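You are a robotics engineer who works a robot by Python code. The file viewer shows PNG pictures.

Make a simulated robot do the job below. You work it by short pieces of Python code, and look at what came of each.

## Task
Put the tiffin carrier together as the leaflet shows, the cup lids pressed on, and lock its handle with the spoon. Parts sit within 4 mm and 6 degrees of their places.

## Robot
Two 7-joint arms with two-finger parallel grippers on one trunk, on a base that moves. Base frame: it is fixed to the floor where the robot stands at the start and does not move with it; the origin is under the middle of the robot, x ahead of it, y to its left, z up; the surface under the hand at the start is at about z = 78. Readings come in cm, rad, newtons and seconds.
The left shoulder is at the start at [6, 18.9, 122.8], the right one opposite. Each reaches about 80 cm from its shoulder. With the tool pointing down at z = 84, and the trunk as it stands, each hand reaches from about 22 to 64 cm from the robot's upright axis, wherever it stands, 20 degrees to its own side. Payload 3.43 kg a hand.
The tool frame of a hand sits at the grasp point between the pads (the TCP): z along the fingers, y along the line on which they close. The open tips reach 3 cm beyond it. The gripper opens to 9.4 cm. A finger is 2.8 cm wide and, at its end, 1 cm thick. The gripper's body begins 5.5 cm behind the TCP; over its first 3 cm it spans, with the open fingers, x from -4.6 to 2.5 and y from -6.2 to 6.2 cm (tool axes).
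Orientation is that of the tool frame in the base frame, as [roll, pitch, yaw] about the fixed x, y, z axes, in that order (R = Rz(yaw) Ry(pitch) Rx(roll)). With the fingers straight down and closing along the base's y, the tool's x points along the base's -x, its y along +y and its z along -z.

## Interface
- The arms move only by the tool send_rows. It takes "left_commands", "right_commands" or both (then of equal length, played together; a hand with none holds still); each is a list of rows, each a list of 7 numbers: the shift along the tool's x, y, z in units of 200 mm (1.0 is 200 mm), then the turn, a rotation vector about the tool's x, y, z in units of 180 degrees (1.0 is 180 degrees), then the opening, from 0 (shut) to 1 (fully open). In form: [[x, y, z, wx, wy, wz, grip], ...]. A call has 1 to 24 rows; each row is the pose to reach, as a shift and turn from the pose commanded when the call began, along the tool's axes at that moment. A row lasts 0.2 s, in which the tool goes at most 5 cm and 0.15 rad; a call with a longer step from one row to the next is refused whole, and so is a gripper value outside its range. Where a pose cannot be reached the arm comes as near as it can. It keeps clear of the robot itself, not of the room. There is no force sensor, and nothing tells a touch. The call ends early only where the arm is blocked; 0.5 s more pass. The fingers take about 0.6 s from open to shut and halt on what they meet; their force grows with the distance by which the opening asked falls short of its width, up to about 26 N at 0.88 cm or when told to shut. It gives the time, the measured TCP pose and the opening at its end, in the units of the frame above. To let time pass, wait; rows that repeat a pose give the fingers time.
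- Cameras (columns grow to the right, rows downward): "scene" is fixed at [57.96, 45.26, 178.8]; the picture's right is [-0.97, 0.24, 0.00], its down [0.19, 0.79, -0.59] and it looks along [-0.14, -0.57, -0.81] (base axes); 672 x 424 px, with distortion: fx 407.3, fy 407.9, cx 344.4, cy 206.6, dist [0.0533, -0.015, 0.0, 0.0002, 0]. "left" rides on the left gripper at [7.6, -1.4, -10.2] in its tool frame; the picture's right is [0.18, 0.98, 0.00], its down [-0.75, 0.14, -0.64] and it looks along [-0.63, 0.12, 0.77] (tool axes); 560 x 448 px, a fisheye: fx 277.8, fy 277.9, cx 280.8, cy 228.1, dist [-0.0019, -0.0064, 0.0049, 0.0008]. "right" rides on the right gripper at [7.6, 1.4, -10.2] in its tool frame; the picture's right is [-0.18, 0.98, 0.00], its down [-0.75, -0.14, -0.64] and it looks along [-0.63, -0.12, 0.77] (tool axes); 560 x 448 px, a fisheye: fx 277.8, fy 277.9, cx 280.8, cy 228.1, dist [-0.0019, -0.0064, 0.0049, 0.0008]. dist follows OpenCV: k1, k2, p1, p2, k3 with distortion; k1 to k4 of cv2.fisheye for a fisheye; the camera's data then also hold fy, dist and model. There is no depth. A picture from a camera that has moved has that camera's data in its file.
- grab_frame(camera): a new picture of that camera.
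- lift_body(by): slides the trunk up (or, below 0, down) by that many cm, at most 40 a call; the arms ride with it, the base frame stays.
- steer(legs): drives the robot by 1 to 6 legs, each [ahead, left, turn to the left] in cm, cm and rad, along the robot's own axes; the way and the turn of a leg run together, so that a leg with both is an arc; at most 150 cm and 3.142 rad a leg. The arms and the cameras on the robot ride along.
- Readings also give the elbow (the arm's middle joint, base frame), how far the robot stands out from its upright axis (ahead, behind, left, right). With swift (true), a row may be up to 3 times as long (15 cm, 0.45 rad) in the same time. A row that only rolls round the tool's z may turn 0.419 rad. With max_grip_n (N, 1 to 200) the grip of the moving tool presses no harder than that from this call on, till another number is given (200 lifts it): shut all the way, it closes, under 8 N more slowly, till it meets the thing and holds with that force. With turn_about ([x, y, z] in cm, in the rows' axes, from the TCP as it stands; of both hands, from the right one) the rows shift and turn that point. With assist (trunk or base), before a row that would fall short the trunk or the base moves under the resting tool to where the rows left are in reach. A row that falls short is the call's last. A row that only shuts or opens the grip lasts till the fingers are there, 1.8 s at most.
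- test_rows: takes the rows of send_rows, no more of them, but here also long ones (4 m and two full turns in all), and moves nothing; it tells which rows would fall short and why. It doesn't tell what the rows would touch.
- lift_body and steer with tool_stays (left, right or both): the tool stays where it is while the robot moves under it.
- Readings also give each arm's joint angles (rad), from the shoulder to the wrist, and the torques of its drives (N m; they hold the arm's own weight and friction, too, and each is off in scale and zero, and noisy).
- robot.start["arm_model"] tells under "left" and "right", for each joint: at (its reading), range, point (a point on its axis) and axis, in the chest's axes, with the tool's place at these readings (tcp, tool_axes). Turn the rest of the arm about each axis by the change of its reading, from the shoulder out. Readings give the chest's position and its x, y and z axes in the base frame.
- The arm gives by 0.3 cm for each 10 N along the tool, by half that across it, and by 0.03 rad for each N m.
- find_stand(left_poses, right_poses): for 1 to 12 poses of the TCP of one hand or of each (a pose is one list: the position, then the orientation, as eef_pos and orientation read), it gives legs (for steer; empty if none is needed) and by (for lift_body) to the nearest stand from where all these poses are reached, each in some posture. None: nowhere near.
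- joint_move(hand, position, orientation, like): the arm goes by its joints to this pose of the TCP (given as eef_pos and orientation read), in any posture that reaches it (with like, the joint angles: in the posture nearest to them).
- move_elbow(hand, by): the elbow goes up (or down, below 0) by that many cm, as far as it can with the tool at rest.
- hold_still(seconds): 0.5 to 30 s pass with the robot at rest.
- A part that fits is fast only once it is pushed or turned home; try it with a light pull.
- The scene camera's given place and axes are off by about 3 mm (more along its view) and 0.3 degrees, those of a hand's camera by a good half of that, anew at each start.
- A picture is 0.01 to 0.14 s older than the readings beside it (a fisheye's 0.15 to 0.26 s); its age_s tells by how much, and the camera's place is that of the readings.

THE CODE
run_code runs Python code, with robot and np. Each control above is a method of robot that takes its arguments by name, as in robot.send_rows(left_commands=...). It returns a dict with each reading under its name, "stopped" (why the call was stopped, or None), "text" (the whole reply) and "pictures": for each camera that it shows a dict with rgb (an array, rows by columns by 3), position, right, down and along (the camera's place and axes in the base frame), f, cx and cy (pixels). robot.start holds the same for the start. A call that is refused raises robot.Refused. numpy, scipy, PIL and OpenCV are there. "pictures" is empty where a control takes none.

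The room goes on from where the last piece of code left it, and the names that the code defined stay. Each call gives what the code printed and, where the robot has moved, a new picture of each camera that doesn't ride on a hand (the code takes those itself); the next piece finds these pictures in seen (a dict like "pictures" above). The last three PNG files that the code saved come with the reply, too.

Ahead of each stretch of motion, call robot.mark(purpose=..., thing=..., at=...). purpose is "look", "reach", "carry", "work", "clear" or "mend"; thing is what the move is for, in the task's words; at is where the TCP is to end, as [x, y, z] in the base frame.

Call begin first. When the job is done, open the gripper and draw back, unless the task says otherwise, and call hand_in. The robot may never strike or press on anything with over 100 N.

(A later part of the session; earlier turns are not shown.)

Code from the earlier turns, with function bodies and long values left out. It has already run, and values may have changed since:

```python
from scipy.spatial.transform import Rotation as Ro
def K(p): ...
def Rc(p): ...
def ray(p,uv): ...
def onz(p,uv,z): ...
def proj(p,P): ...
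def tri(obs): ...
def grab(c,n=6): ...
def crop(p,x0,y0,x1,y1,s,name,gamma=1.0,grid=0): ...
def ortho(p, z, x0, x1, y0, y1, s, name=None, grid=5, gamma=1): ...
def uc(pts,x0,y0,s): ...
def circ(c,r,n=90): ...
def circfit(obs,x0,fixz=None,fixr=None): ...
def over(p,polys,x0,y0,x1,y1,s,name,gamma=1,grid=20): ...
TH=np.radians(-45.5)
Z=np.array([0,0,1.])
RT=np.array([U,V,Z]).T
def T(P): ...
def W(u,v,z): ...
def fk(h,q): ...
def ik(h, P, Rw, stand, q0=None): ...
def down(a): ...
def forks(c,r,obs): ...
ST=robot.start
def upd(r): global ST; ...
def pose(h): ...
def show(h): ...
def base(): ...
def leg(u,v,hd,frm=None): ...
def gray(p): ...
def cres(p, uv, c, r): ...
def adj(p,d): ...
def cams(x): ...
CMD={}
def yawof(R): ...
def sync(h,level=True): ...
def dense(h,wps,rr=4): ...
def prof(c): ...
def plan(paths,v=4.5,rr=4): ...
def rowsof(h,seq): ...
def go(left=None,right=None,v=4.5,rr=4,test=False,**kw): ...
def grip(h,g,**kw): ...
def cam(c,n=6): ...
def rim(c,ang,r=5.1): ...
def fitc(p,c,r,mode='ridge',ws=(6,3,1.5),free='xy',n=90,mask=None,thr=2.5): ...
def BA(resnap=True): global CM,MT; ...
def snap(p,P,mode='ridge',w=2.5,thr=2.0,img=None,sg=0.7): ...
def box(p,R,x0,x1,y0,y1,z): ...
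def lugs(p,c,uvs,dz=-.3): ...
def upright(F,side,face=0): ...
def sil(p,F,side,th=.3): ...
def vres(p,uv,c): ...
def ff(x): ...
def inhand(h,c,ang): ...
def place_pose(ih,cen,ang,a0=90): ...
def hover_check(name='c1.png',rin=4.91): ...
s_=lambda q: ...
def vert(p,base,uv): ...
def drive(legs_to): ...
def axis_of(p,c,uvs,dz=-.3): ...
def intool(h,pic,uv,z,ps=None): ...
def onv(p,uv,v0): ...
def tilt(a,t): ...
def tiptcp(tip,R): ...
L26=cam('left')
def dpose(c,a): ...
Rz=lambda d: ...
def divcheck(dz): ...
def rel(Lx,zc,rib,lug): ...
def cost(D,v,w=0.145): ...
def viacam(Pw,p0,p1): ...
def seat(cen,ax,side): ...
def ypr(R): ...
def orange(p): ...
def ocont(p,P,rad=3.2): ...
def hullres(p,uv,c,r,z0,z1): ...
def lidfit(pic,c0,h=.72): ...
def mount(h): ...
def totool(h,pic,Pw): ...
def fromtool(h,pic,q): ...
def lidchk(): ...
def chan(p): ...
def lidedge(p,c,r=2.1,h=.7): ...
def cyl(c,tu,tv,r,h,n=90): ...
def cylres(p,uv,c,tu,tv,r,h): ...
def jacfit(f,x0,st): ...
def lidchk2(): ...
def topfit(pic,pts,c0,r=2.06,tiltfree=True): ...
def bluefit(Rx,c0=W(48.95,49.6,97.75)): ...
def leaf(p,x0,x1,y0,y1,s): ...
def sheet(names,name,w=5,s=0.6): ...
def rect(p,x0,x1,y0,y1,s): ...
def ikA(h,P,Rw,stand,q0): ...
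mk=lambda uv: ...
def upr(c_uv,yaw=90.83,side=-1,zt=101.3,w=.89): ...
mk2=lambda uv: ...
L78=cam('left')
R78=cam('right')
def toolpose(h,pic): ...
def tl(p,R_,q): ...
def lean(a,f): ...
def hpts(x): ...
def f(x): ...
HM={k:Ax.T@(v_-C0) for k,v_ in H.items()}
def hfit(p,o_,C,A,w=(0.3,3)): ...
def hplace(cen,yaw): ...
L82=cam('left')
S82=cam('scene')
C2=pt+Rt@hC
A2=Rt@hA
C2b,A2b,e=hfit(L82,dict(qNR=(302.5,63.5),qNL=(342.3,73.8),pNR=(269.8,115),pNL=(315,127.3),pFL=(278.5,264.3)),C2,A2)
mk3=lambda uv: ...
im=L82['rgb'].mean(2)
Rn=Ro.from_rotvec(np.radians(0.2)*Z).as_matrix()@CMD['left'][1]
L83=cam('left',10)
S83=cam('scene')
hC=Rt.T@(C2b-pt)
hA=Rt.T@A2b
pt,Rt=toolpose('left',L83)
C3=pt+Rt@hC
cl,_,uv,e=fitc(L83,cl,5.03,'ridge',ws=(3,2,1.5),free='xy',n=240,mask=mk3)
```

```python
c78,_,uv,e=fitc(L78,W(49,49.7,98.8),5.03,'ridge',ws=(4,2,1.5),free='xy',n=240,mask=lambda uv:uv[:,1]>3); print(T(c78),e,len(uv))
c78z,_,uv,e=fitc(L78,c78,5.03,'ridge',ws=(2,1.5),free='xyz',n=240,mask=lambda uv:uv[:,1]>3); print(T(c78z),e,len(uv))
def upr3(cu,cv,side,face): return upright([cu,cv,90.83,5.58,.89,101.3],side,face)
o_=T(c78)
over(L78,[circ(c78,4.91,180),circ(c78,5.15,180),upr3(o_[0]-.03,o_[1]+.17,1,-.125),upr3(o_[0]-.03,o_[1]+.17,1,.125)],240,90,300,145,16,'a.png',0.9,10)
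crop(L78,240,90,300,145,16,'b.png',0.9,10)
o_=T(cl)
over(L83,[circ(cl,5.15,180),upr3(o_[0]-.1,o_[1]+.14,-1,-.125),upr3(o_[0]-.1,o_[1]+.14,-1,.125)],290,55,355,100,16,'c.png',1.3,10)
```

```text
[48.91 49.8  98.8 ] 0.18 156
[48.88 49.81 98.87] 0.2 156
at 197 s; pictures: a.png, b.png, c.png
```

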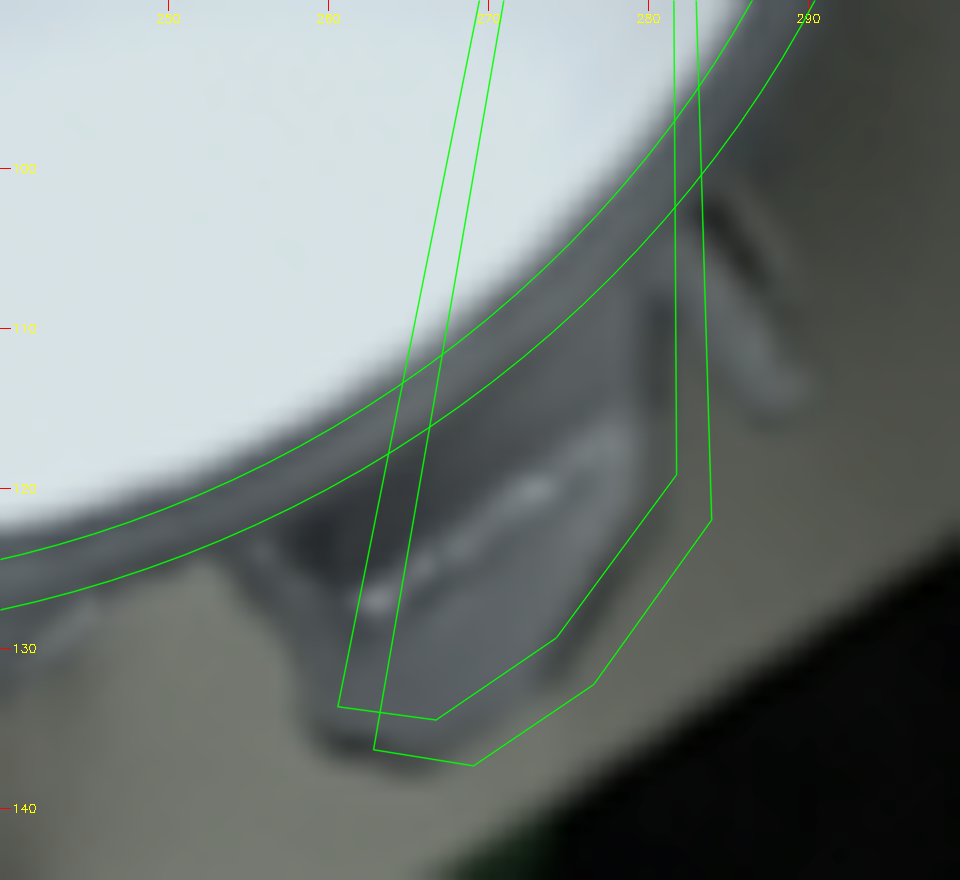

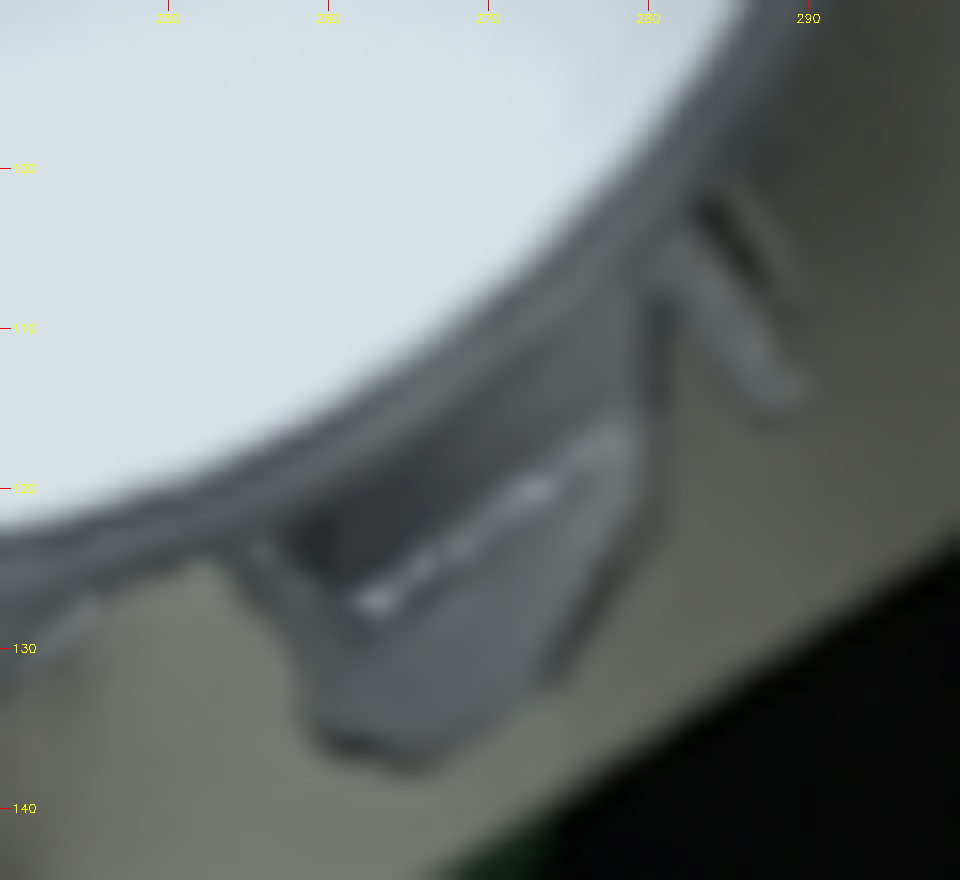

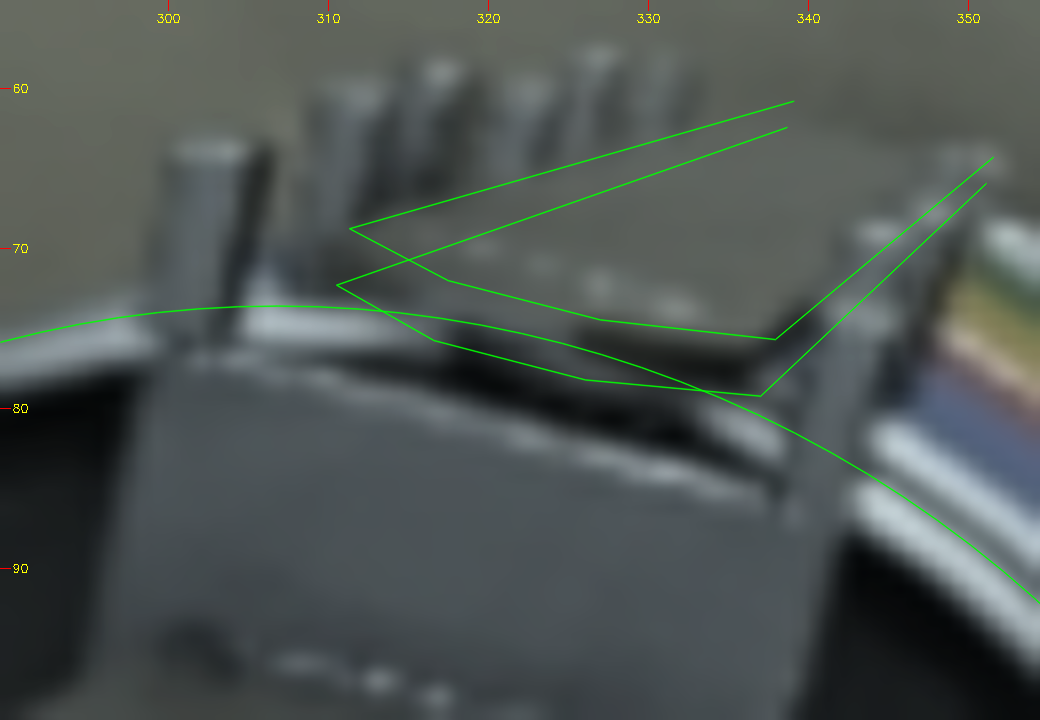

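```python
r=go(left=[(CMD['left'][0]+W(0.0,-0.06,-0.9),CMD['left'][1],0)],v=0.6)
L84=cam('left',10); S84=cam('scene')
pt,Rt=toolpose('left',L84); C3=pt+Rt@hC; A3=Rt@hA; print(T(C3))
cl,_,uv,e=fitc(L84,cl,5.03,'ridge',ws=(3,2,1.5),free='xy',n=240,mask=mk3); print('lid',T(cl),e,len(uv),T(C3-cl))
crop(L84,260,45,370,140,10,'a.png',1.1,10); crop(S84,205,230,275,305,12,'b.png',0.8,10)
print(ST['left_joint torques'])
```

```text
left uvz [ 48.45  49.49 107.81] a 90.75 z-axis [ 0.277 -0.001 -0.961] gap 1.49 q [0.182, 0.59, 0.14, 2.243, 0.665, -0.133, 1.21]
   meas-cmd [ 0.14 -0.32 -0.02] [-0.0024  0.0009 -0.0052]
[ 48.91  49.84 100.71]
lid [48.9  49.59 98.8 ] 0.19 87 [0.01 0.25 1.91]
[0.33, -11.88, -6.99, -2.24, -0.12, -0.17, 0.02]
at 198 s; pictures: scene, a.png, b.png
```

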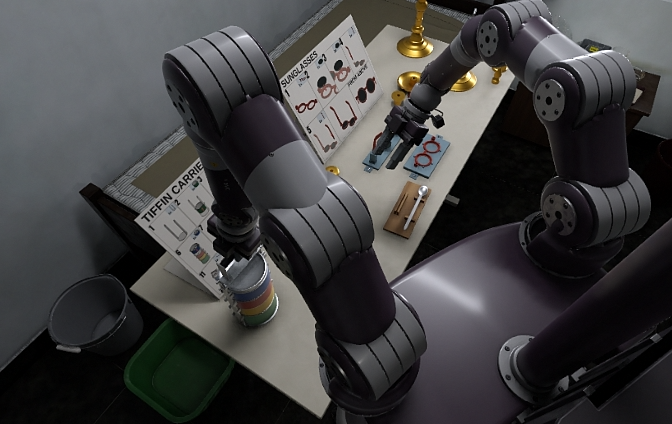

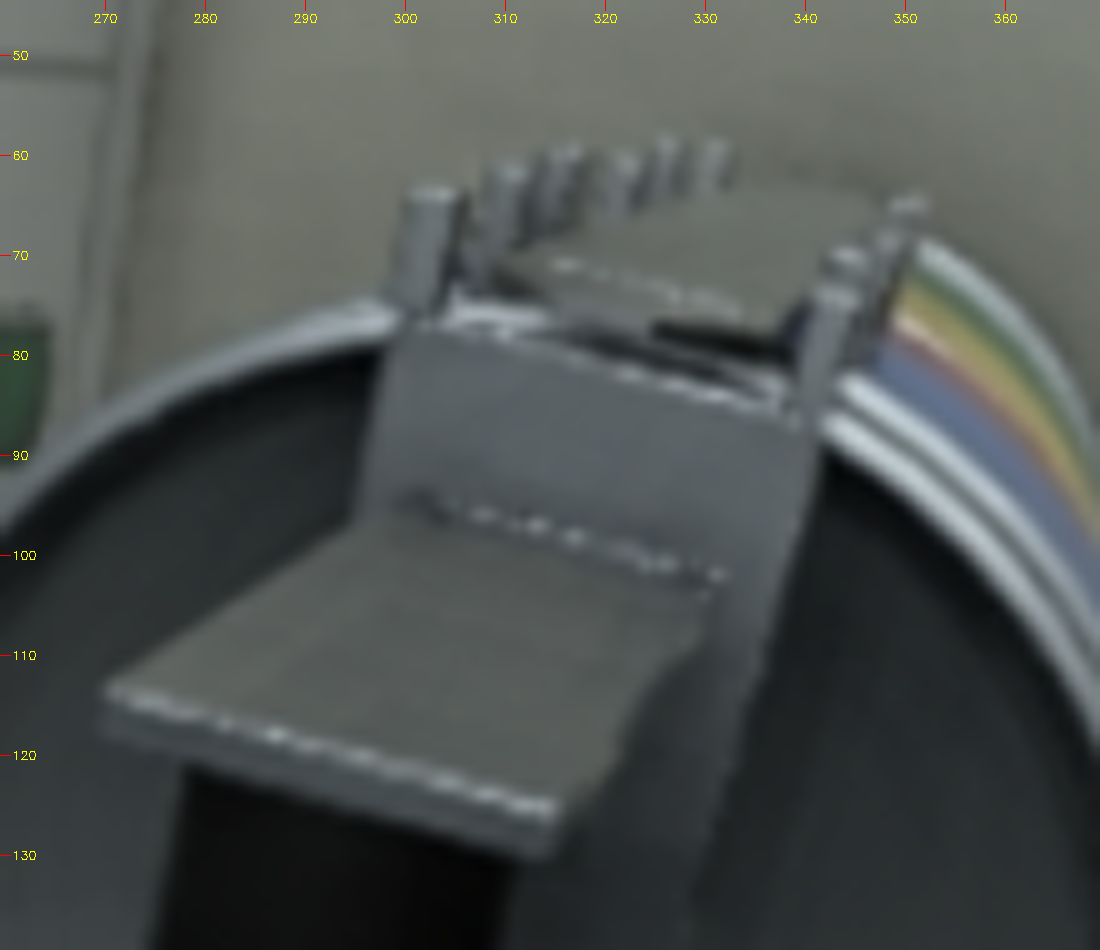

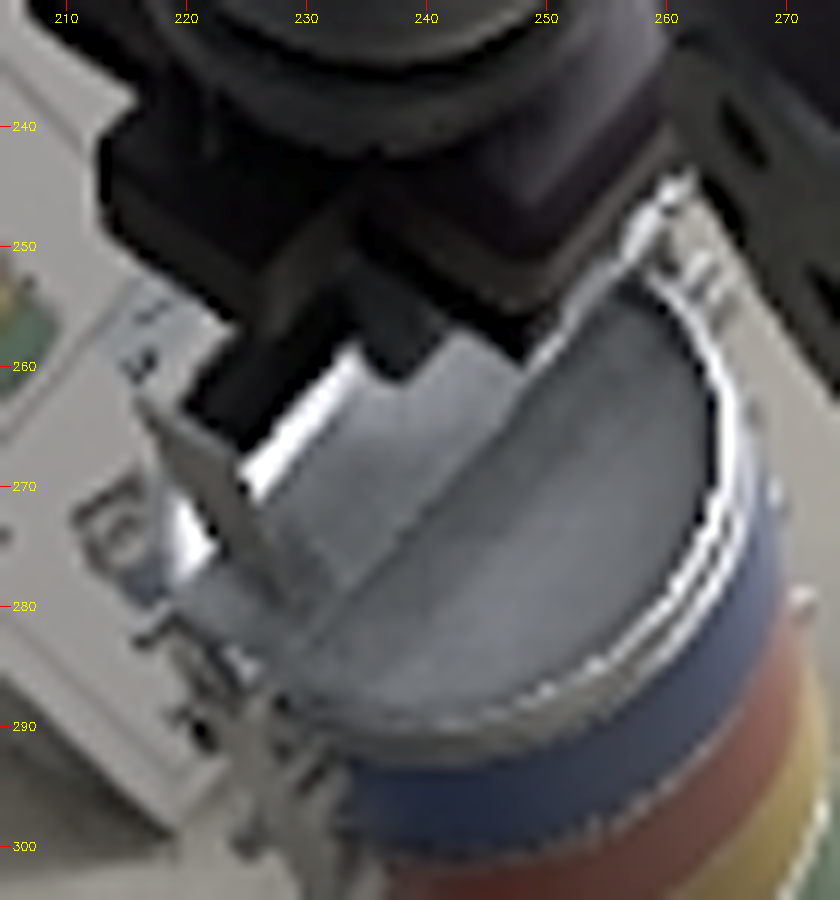

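```python
r=go(left=[(CMD['left'][0]+W(0.0,0.0,-2.05),CMD['left'][1],0)],v=0.9)
L85=cam('left',10); S85=cam('scene')
pt,Rt=toolpose('left',L85); C3=pt+Rt@hC; A3=Rt@hA; print(T(C3))
mk3=lambda uv:((uv[:,0]<285)&(uv[:,1]<150))|((uv[:,0]>346)&(uv[:,1]<180))
cl,_,uv,e=fitc(L85,cl,5.03,'ridge',ws=(3,2,1.5),free='xyz',n=240,mask=mk3); print('lid',T(cl),e,len(uv),T(C3-cl))
crop(L85,220,45,400,215,6,'a.png',0.9,10); crop(S85,205,230,275,305,12,'b.png',0.8,10)
print(ST['left_joint torques'])
```

```text
left uvz [ 48.37  49.62 105.85] a 90.58 z-axis [ 0.283 -0.001 -0.959] gap 1.49 q [0.183, 0.585, 0.274, 2.157, 0.494, -0.171, 1.377]
   meas-cmd [ 0.06 -0.19  0.07] [-0.0024 -0.0051 -0.0082]
[48.99 49.91 98.64]
lid [48.95 49.73 98.68] 0.15 87 [ 0.04  0.19 -0.04]
[0.79, -11.51, -6.65, -1.65, -0.01, 0.11, 0.04]
at 199 s; pictures: scene, a.png, b.png
```

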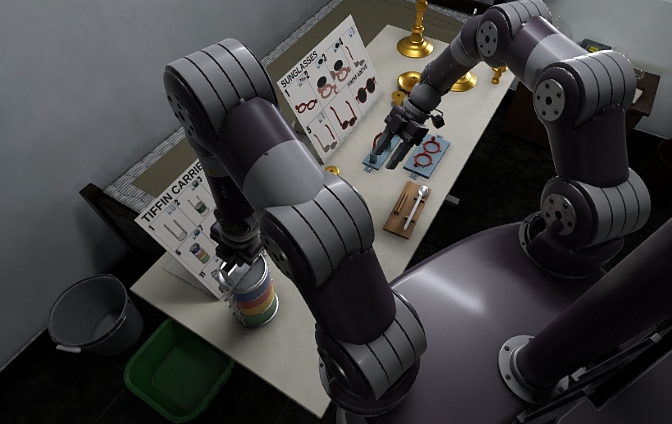

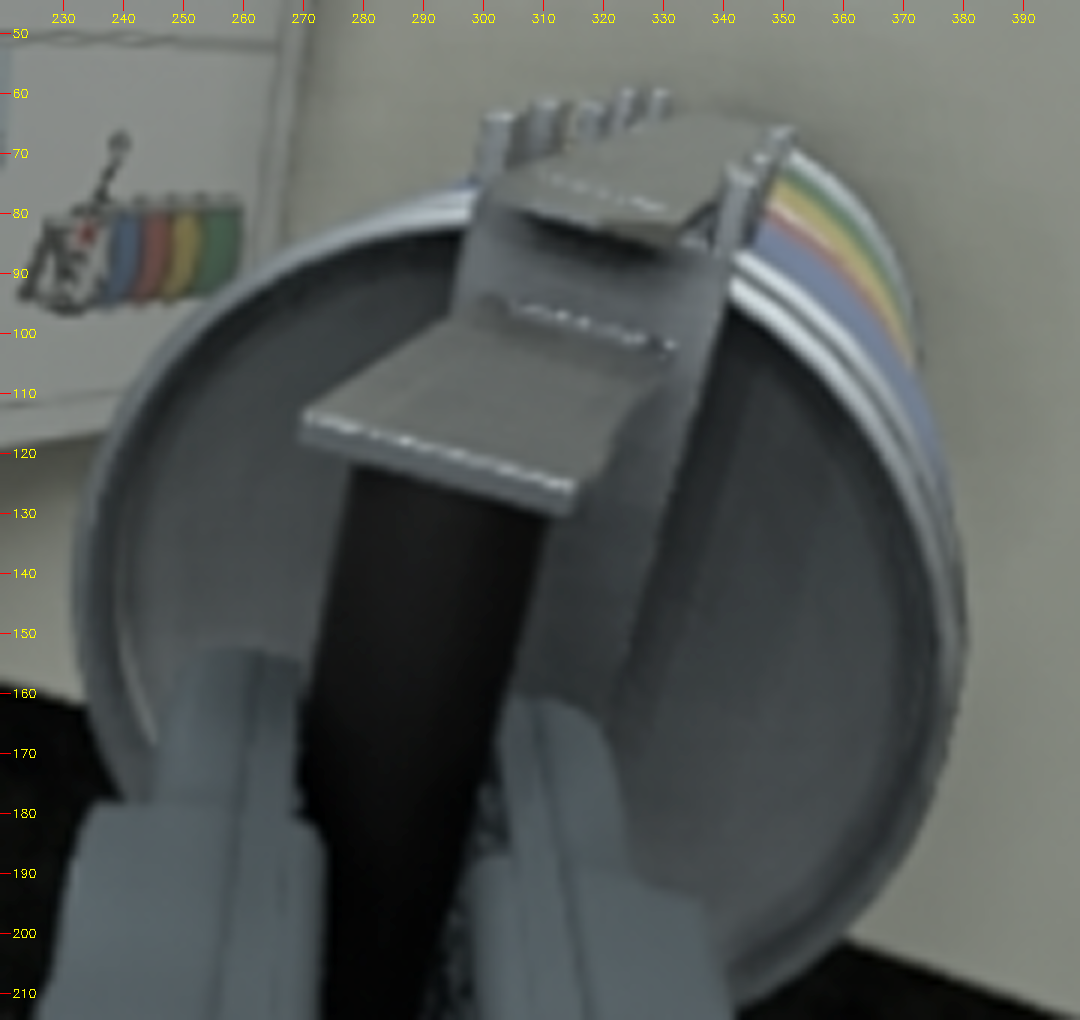

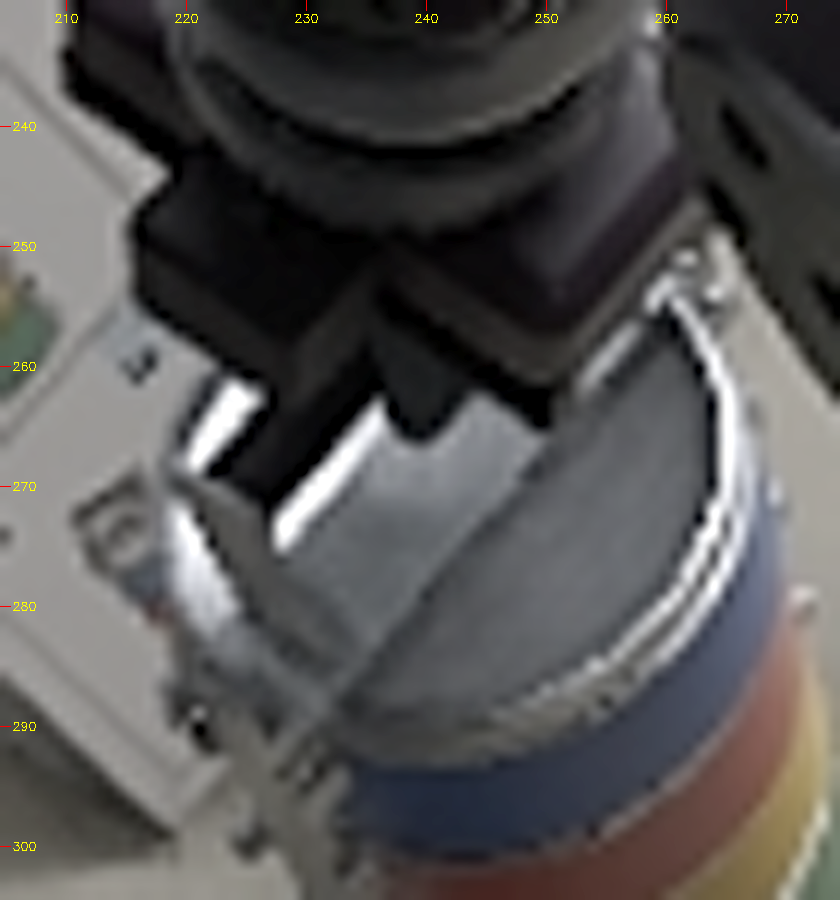

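```python
oL,RmL=mount('left'); oR,RmR=mount('right')
def vpic(h,P,R_):
    o_,Rm=mount(h); p=dict(L85 if h=='left' else R78); A=R_@Rm
    p['position']=P+R_@o_; p['right'],p['down'],p['along']=A[:,0],A[:,1],A[:,2]; return p
print(np.allclose(Rc(L85),np.c_[L85['right'],L85['down'],L85['along']]))
tg=np.array([W(49.05,42,99.5),W(49.05,44.3,99.5),W(48.9,55.4,99.5),W(48.9,57.2,99.5)])
SS=(-3,30,-3,131)
def gpts(P,R_):
    q=[(x,y,z) for x in(-1.4,1.4) for y in(-2.5,2.5) for z in(3,0)]+[(x,y,z) for x in(-2.4,2.4) for y in(-5.5,5.5) for z in(-5.5,-10)]+[(-5.9,y,z) for y in(-2.2,2.2) for z in(-5.5,-11)]+[(9.7,y,-11) for y in(-3.2,0)]
    return np.array([T(P+R_@np.array(a)) for a in q])
for a,fl,tl_ in [(90,30,0),(90,25,10),(75,28,0),(60,25,-10),(60,20,-15),(45,15,-20),(45,25,-15),(75,30,-5)]:
    R_=down(a)@Ro.from_euler('xy',[fl,tl_],degrees=True).as_matrix()
    P=W(33,41.5,105)-R_@oL; g=gpts(P,R_)
    print(a,fl,tl_,'TCP',T(P),'wrist',T(P-25*R_[:,2]).round(0),'uv',proj(vpic('left',P,R_),tg).round(0).tolist(),'maxu',g[:,0].max().round(1),ikA('left',P,R_,SS,np.array([0,.7,.5,2,.5,-.3,1.])))
```

```text
True
90 30 0 TCP [36.81 48.83 95.48] wrist [ 24.  49. 117.] uv [[65.0, 44.0], [67.0, 85.0], [98.0, 239.0], [104.0, 256.0]] maxu 40.5 ([0.07, 0.91, 0.5, 2.08, -0.01, -0.87, 1.57], 0.0)
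90 25 10 TCP [35.97 47.02 94.06] wrist [ 25.  51. 116.] uv [[37.0, 68.0], [35.0, 110.0], [59.0, 273.0], [65.0, 290.0]] maxu 39.5 ([0.12, 0.94, 0.5, 2.03, -0.27, -0.78, 1.77], 0.0)
75 28 0 TCP [38.26 47.68 95.36] wrist [ 27.  51. 117.] uv [[64.0, 120.0], [74.0, 159.0], [134.0, 302.0], [143.0, 317.0]] maxu 42.1 ([0.12, 0.89, 0.5, 2.0, -0.23, -0.73, 1.45], 0.0)
60 25 -10 TCP [40.03 47.74 96.61] wrist [ 29.  50. 119.] uv [[91.0, 166.0], [112.0, 198.0], [205.0, 317.0], [217.0, 329.0]] maxu 43.9 ([0.08, 0.83, 0.5, 1.97, -0.15, -0.62, 1.12], 0.0)
60 20 -15 TCP [39.66 48.83 97.21] wrist [ 29.  48. 120.] uv [[76.0, 158.0], [99.0, 188.0], [202.0, 297.0], [215.0, 308.0]] maxu 43.5 ([0.03, 0.8, 0.5, 1.98, 0.09, -0.57, 0.94], 0.0)
45 15 -20 TCP [41.2  47.97 97.94] wrist [ 31.  47. 121.] uv [[110.0, 197.0], [140.0, 220.0], [262.0, 304.0], [276.0, 313.0]] maxu 44.9 ([-0.0, 0.77, 0.5, 1.94, 0.15, -0.5, 0.64], 0.0)
45 25 -15 TCP [41.9  46.2  97.42] wrist [ 30.  50. 119.] uv [[142.0, 206.0], [168.0, 233.0], [278.0, 333.0], [291.0, 344.0]] maxu 45.7 ([0.07, 0.82, 0.5, 1.93, -0.25, -0.6, 0.96], 0.0)
75 30 -5 TCP [38.79 48.37 96.16] wrist [ 26.  50. 118.] uv [[79.0, 107.0], [90.0, 145.0], [153.0, 284.0], [161.0, 299.0]] maxu 42.7 ([0.09, 0.88, 0.5, 2.03, -0.11, -0.79, 1.34], 0.0)
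at 199 s; pictures: none, as the robot has not moved
```

```python
def preimage(P,R_,stand):
    x,y,h=ST['robot x, y, heading']; dh=h-(TH+np.radians(stand[2])); A=Ro.from_euler('z',dh).as_matrix()
    return np.array([x,y,0])+A@(P-W(stand[0],stand[1],0)),A@R_
PL,RL=preimage(W(37.5,49.5,112.5),lean(90,20),SS)
PR,RR=preimage(W(28.4,-10,92),tilt(95.5,-34),SS)
print(T(PL),T(PR))
Pc,Rc_=CMD['left']
lw=[(Pc-Rc_[:,2]*5.0,Rc_,0.36,2),(PL,RL,0.36)]; rw=[(PR,RR,0.5)]
go(left=lw,right=rw,test=True)
```

```text
[ 44.64  45.41 112.5 ] [11.79 -5.02 92.  ]
8 every row is in reach
at 199 s; pictures: scene
```

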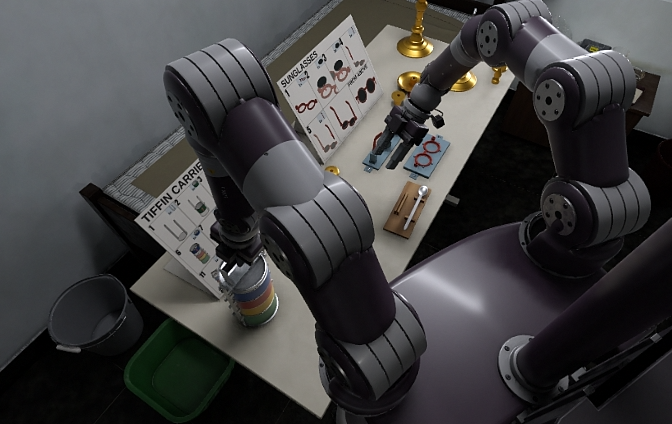

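```python
pR,RR0=pose('right'); qq=np.array(ST['right_joint angles'])
for f_ in (0,.25,.5,.75,1):
    st=np.array([-0.3,44.37,-27.38,131])*(1-f_)+np.array(SS)*f_
    print(ikA('right',pR,RR0,st,qq))
robot.mark(purpose='clear',thing='handle',at=PL.tolist())
r=grip('left',0.36)
L86=cam('left')
if ST['left_finger_gap']>3: r=go(left=lw)
L87=cam('left'); S87=cam('scene')
crop(L86,220,45,400,275,4.5,'a.png',0.9,20); crop(L87,0,0,560,448,2,'b.png',0.8,40); crop(S87,195,230,295,330,9,'c.png',0.8,10)
```

```text
([0.2, 0.83, 0.5, 1.25, 0.78, 0.88, -2.41], 0.0)
([0.26, 0.76, 0.5, 1.44, 0.89, 0.78, -2.5], 0.0)
([0.31, 0.71, 0.5, 1.6, 1.02, 0.71, -2.61], 0.0)
([0.36, 0.67, 0.5, 1.74, 1.18, 0.65, -2.74], 0.0)
([0.4, 0.64, 0.5, 1.85, 1.35, 0.61, -2.87], 0.0)
left uvz [ 48.45  49.55 105.76] a 91.04 z-axis [ 0.282  0.001 -0.959] gap 3.36 q [0.182, 0.592, 0.267, 2.159, 0.513, -0.171, 1.37]
left uvz [ 44.57  45.1  112.52] a 65.69 z-axis [ 0.318 -0.137 -0.938] gap 3.36 q [0.079, 0.159, 0.524, 2.171, -0.056, -0.066, 1.606]
   meas-cmd [-0.07 -0.31  0.02] [ 0.0036 -0.0066  0.0034]
at 201 s; pictures: scene, a.png, b.png, c.png
```

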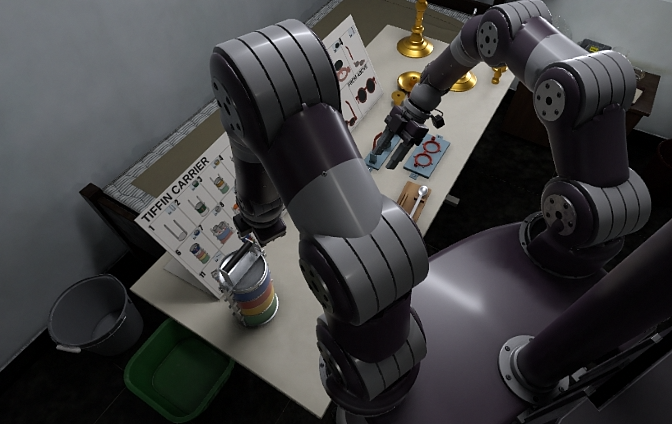

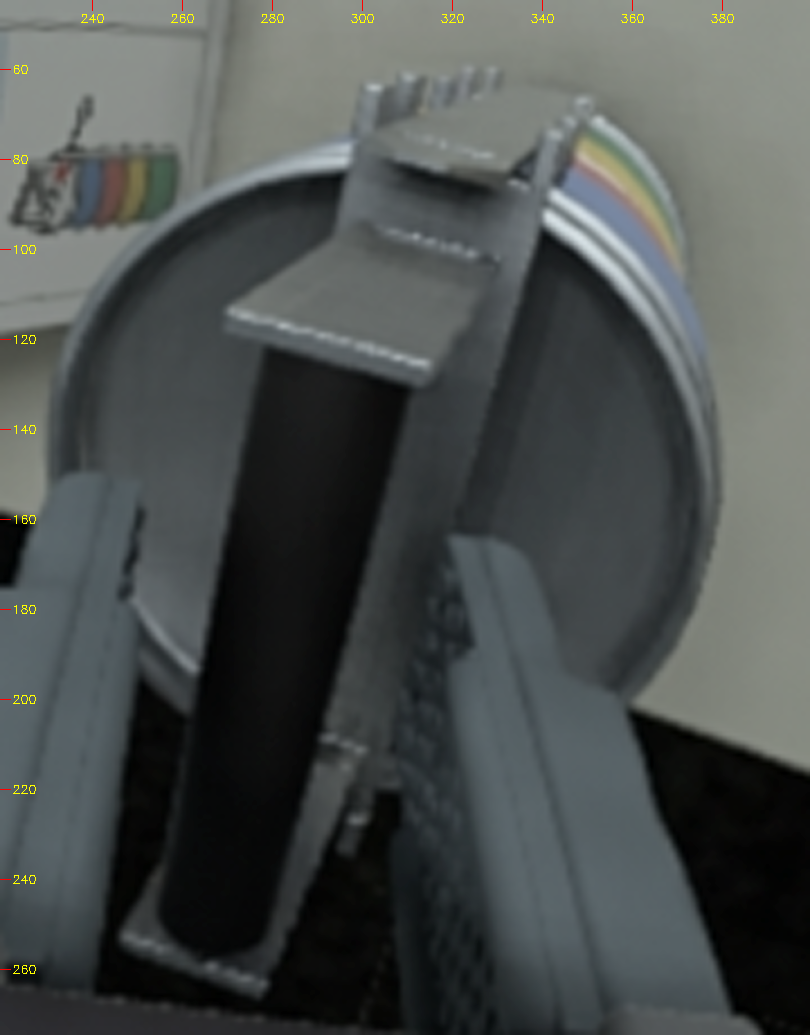

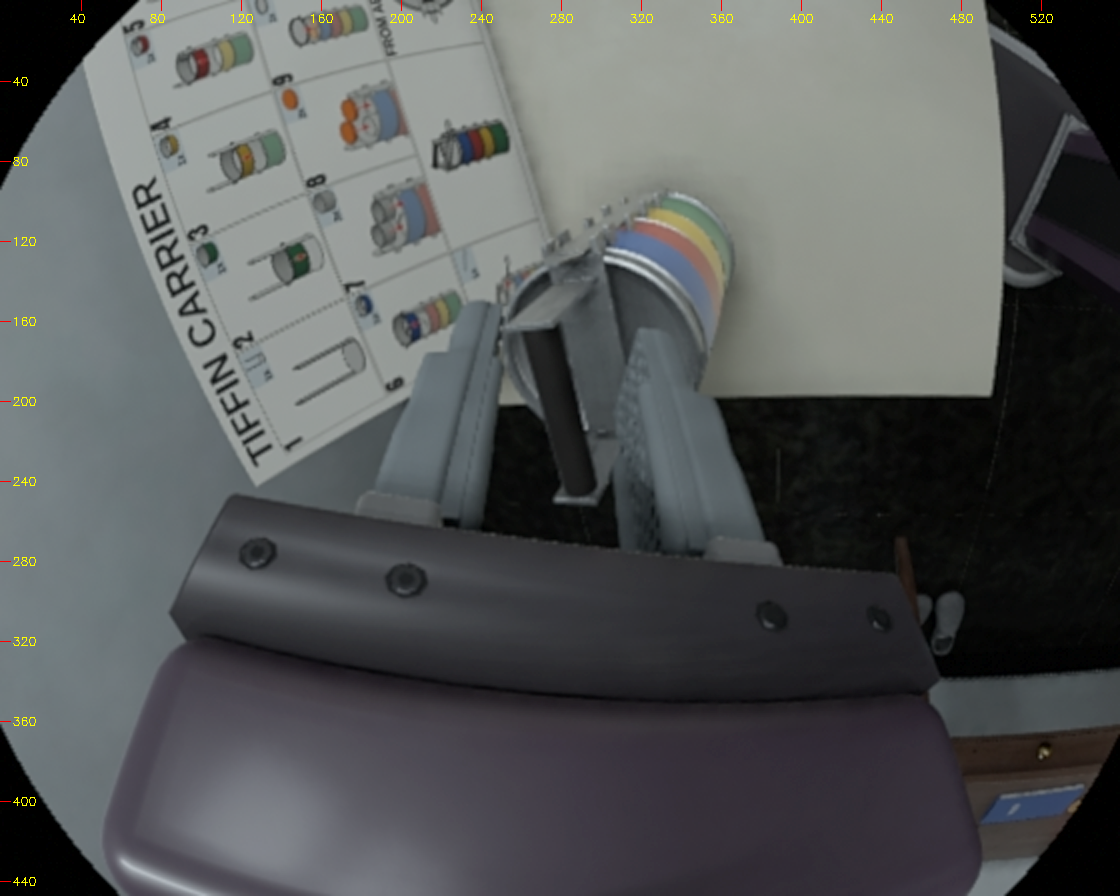

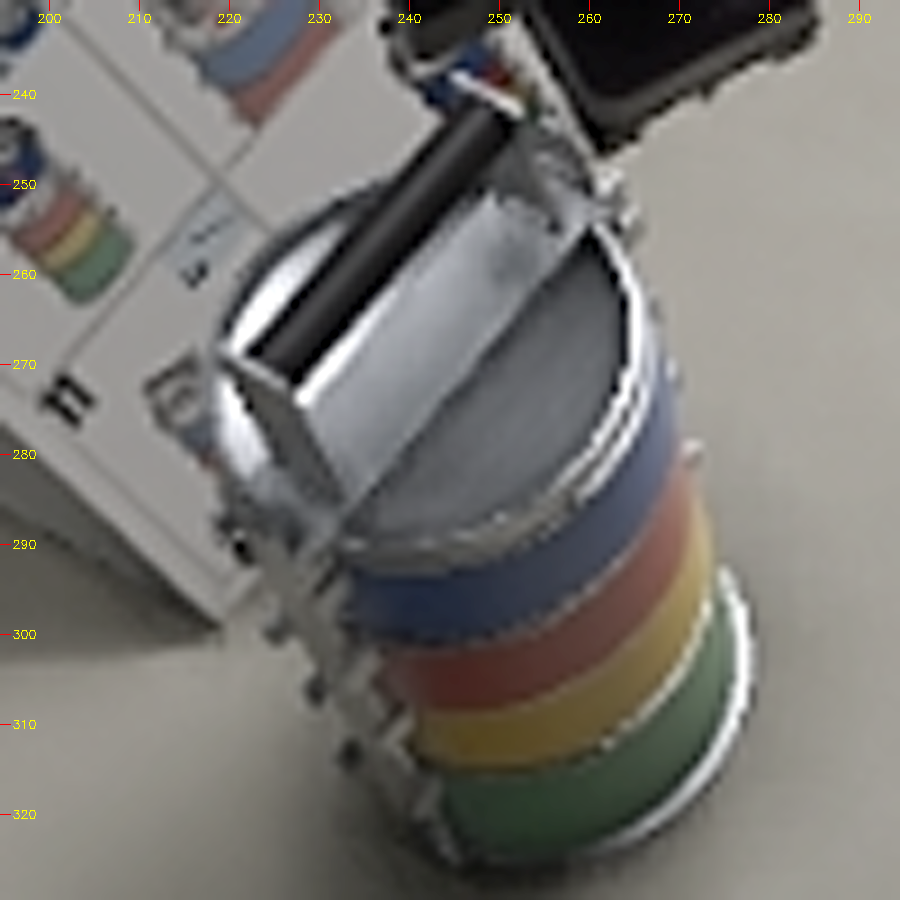

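```python
robot.mark(purpose='reach',thing='spoon',at=W(28.4,-6.5,82).tolist())
oldL=pose('left'); oldR=pose('right'); cmdR=[CMD['right'][0].copy(),CMD['right'][1].copy()]
r=upd(robot.steer(legs=[leg(-3,30,-3)],tool_stays='right')); base()
p,R_=pose('left'); dy=np.radians(yawof(R_)-yawof(oldL[1])); Rz_=Ro.from_euler('z',dy).as_matrix()
CMD['left']=[p-Rz_@(oldL[0]-CMD['left'][0]),Rz_@CMD['left'][1]]
show('left'); show('right'); print(T(cmdR[0]),T(oldR[0])); sync('right',False)
L88=cam('left'); S88=cam('scene'); R88=cam('right')
crop(L88,0,0,560,448,2,'a.png',0.8,40); crop(S88,370,165,450,250,11,'b.png',0.9,10); crop(L88,130,70,300,260,6,'c.png',0.8,10)
```

```text
base [-3.04 29.89] -3.09 chest [ -3.02  29.72 130.99]
left uvz [ 37.4   49.14 112.5 ] a 90.0 z-axis [ 0.346 -0.    -0.938] gap 3.36 q [0.08, 0.173, 0.503, 2.183, -0.11, -0.07, 1.658]
right uvz [ 36.07   6.54 103.95] a 64.2 z-axis [ 0.24   0.507 -0.828] gap 4.74 q [0.407, 0.347, 0.998, 1.515, 1.168, 0.654, -2.662]
[ 36.15   7.01 104.05] [ 36.26   6.81 103.95]
at 205 s; pictures: scene, a.png, b.png, c.png
```

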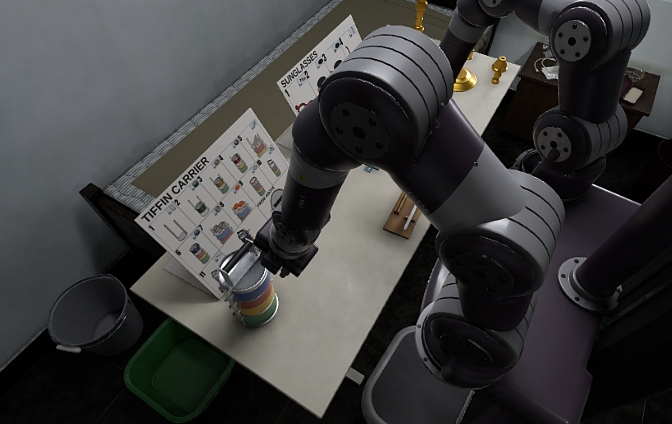

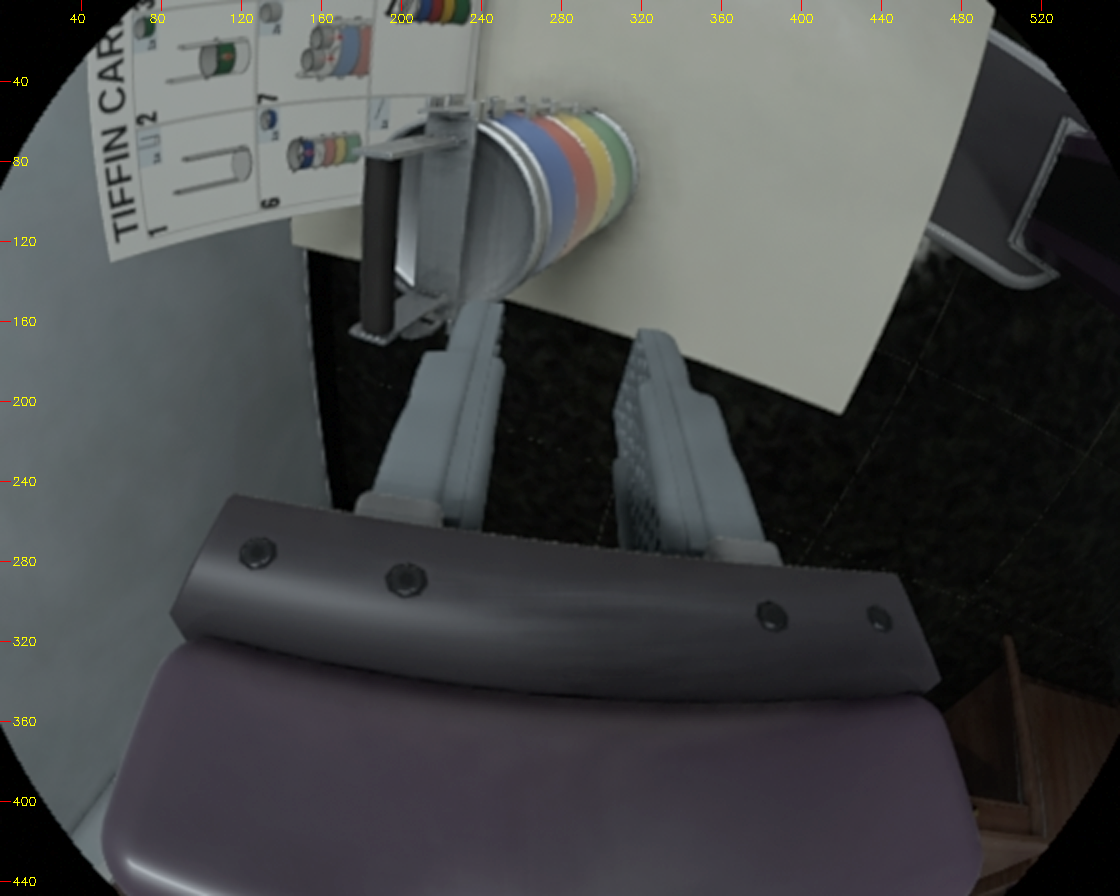

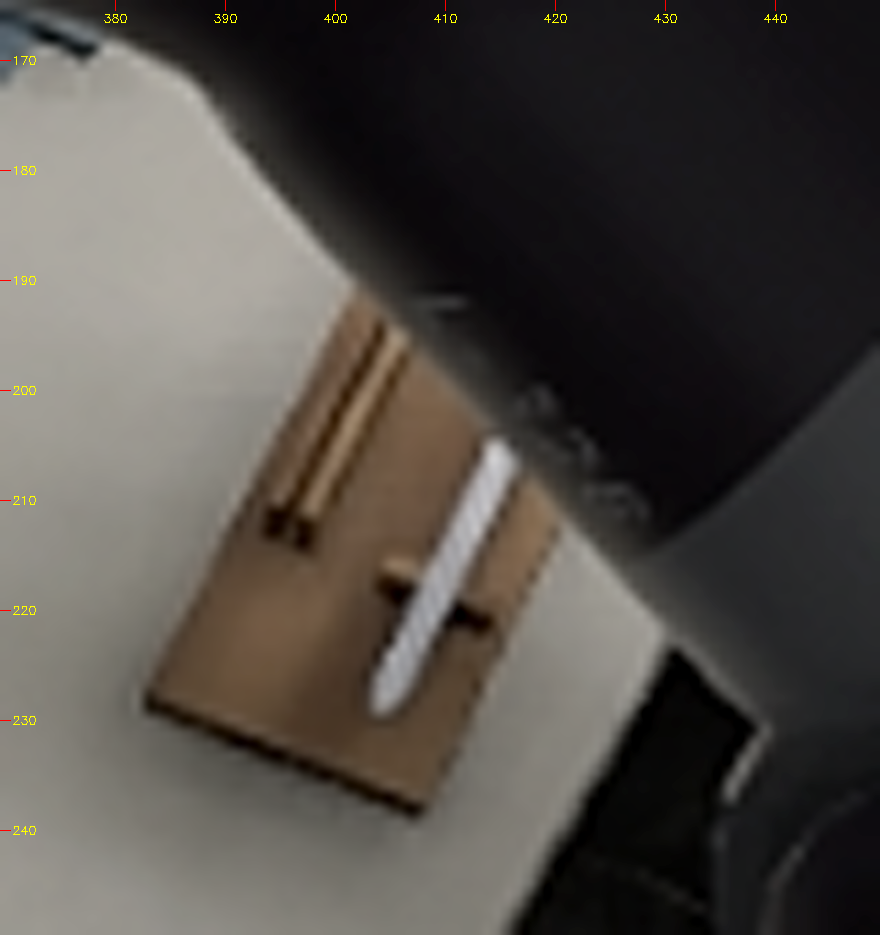

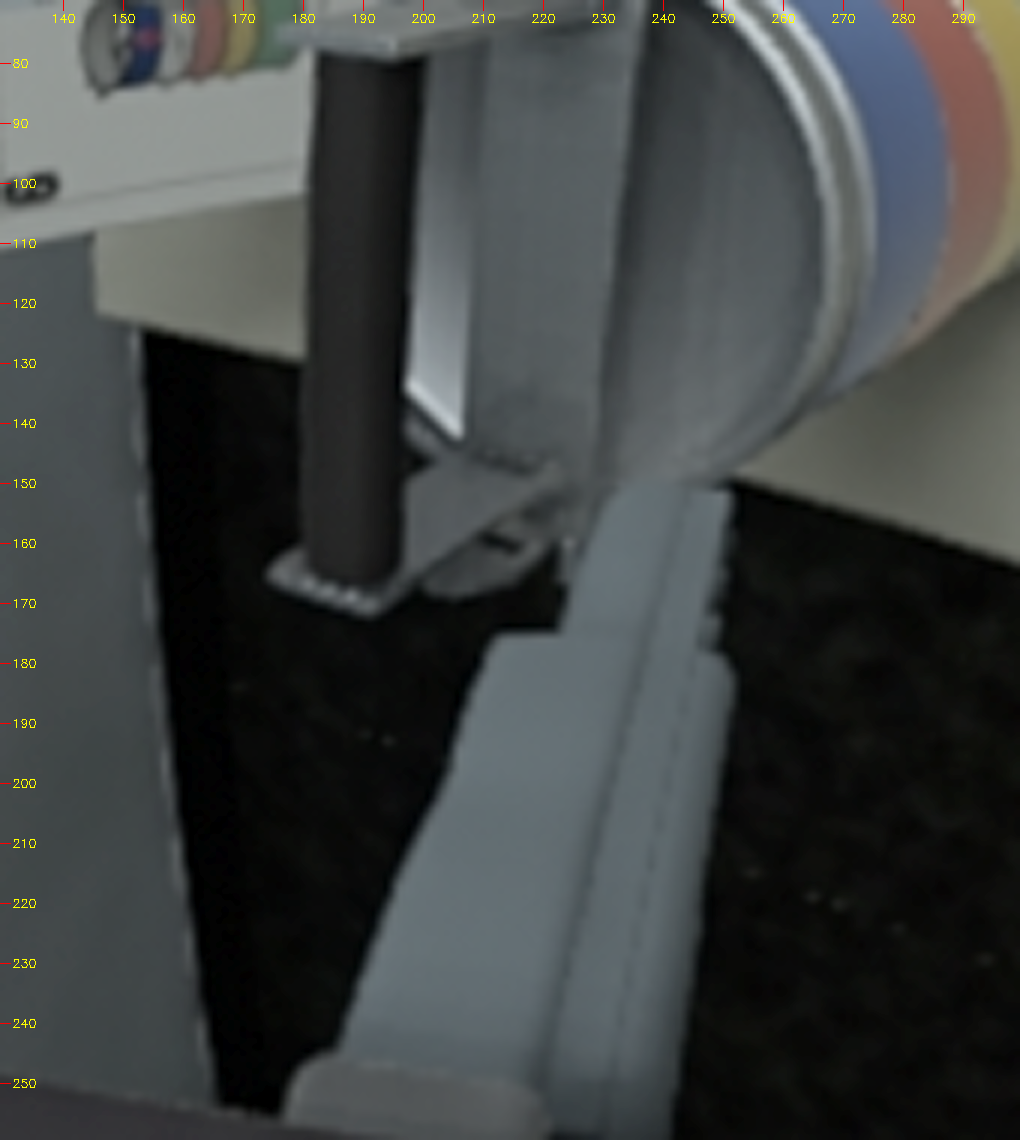

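```python
Rs=tilt(95.5,-34); ds=W(np.cos(np.radians(95.5)),np.sin(np.radians(95.5)),0)
bowl=W(28.21,-3.4,80.45)-1.9*ds
Pg=bowl-Rs@np.array([0.35,0,2.3]); Ph=Pg-5*Rs[:,2]; print(T(bowl),T(Pg),T(Ph))
wps=[(W(30,-7,95),tilt(90,-34),0.46),(Ph,Rs,0.46)]
go(right=wps+[(Pg,Rs,0.46)],test=True)
robot.mark(purpose='reach',thing='spoon',at=Pg.tolist())
r=go(right=wps)
R89=cam('right',10); crop(R89,0,0,560,448,2,'a.png',0.8,40); crop(R89,210,90,370,270,6,'b.png',0.8,10); crop(L26,320,20,440,250,5,'c.png',0.9,10)
```

```text
[28.39 -5.29 80.45] [28.49 -6.28 82.55] [28.76 -9.07 86.7 ]
8 every row is in reach
right uvz [28.55 -9.18 86.65] a 95.23 z-axis [-0.048  0.557 -0.829] gap 4.36 q [0.787, 1.223, 0.696, 0.852, 0.435, 0.913, -2.873]
   meas-cmd [-0.21 -0.12 -0.05] [-0.     -0.0038 -0.0046]
at 207 s; pictures: scene, a.png, b.png, c.png
```

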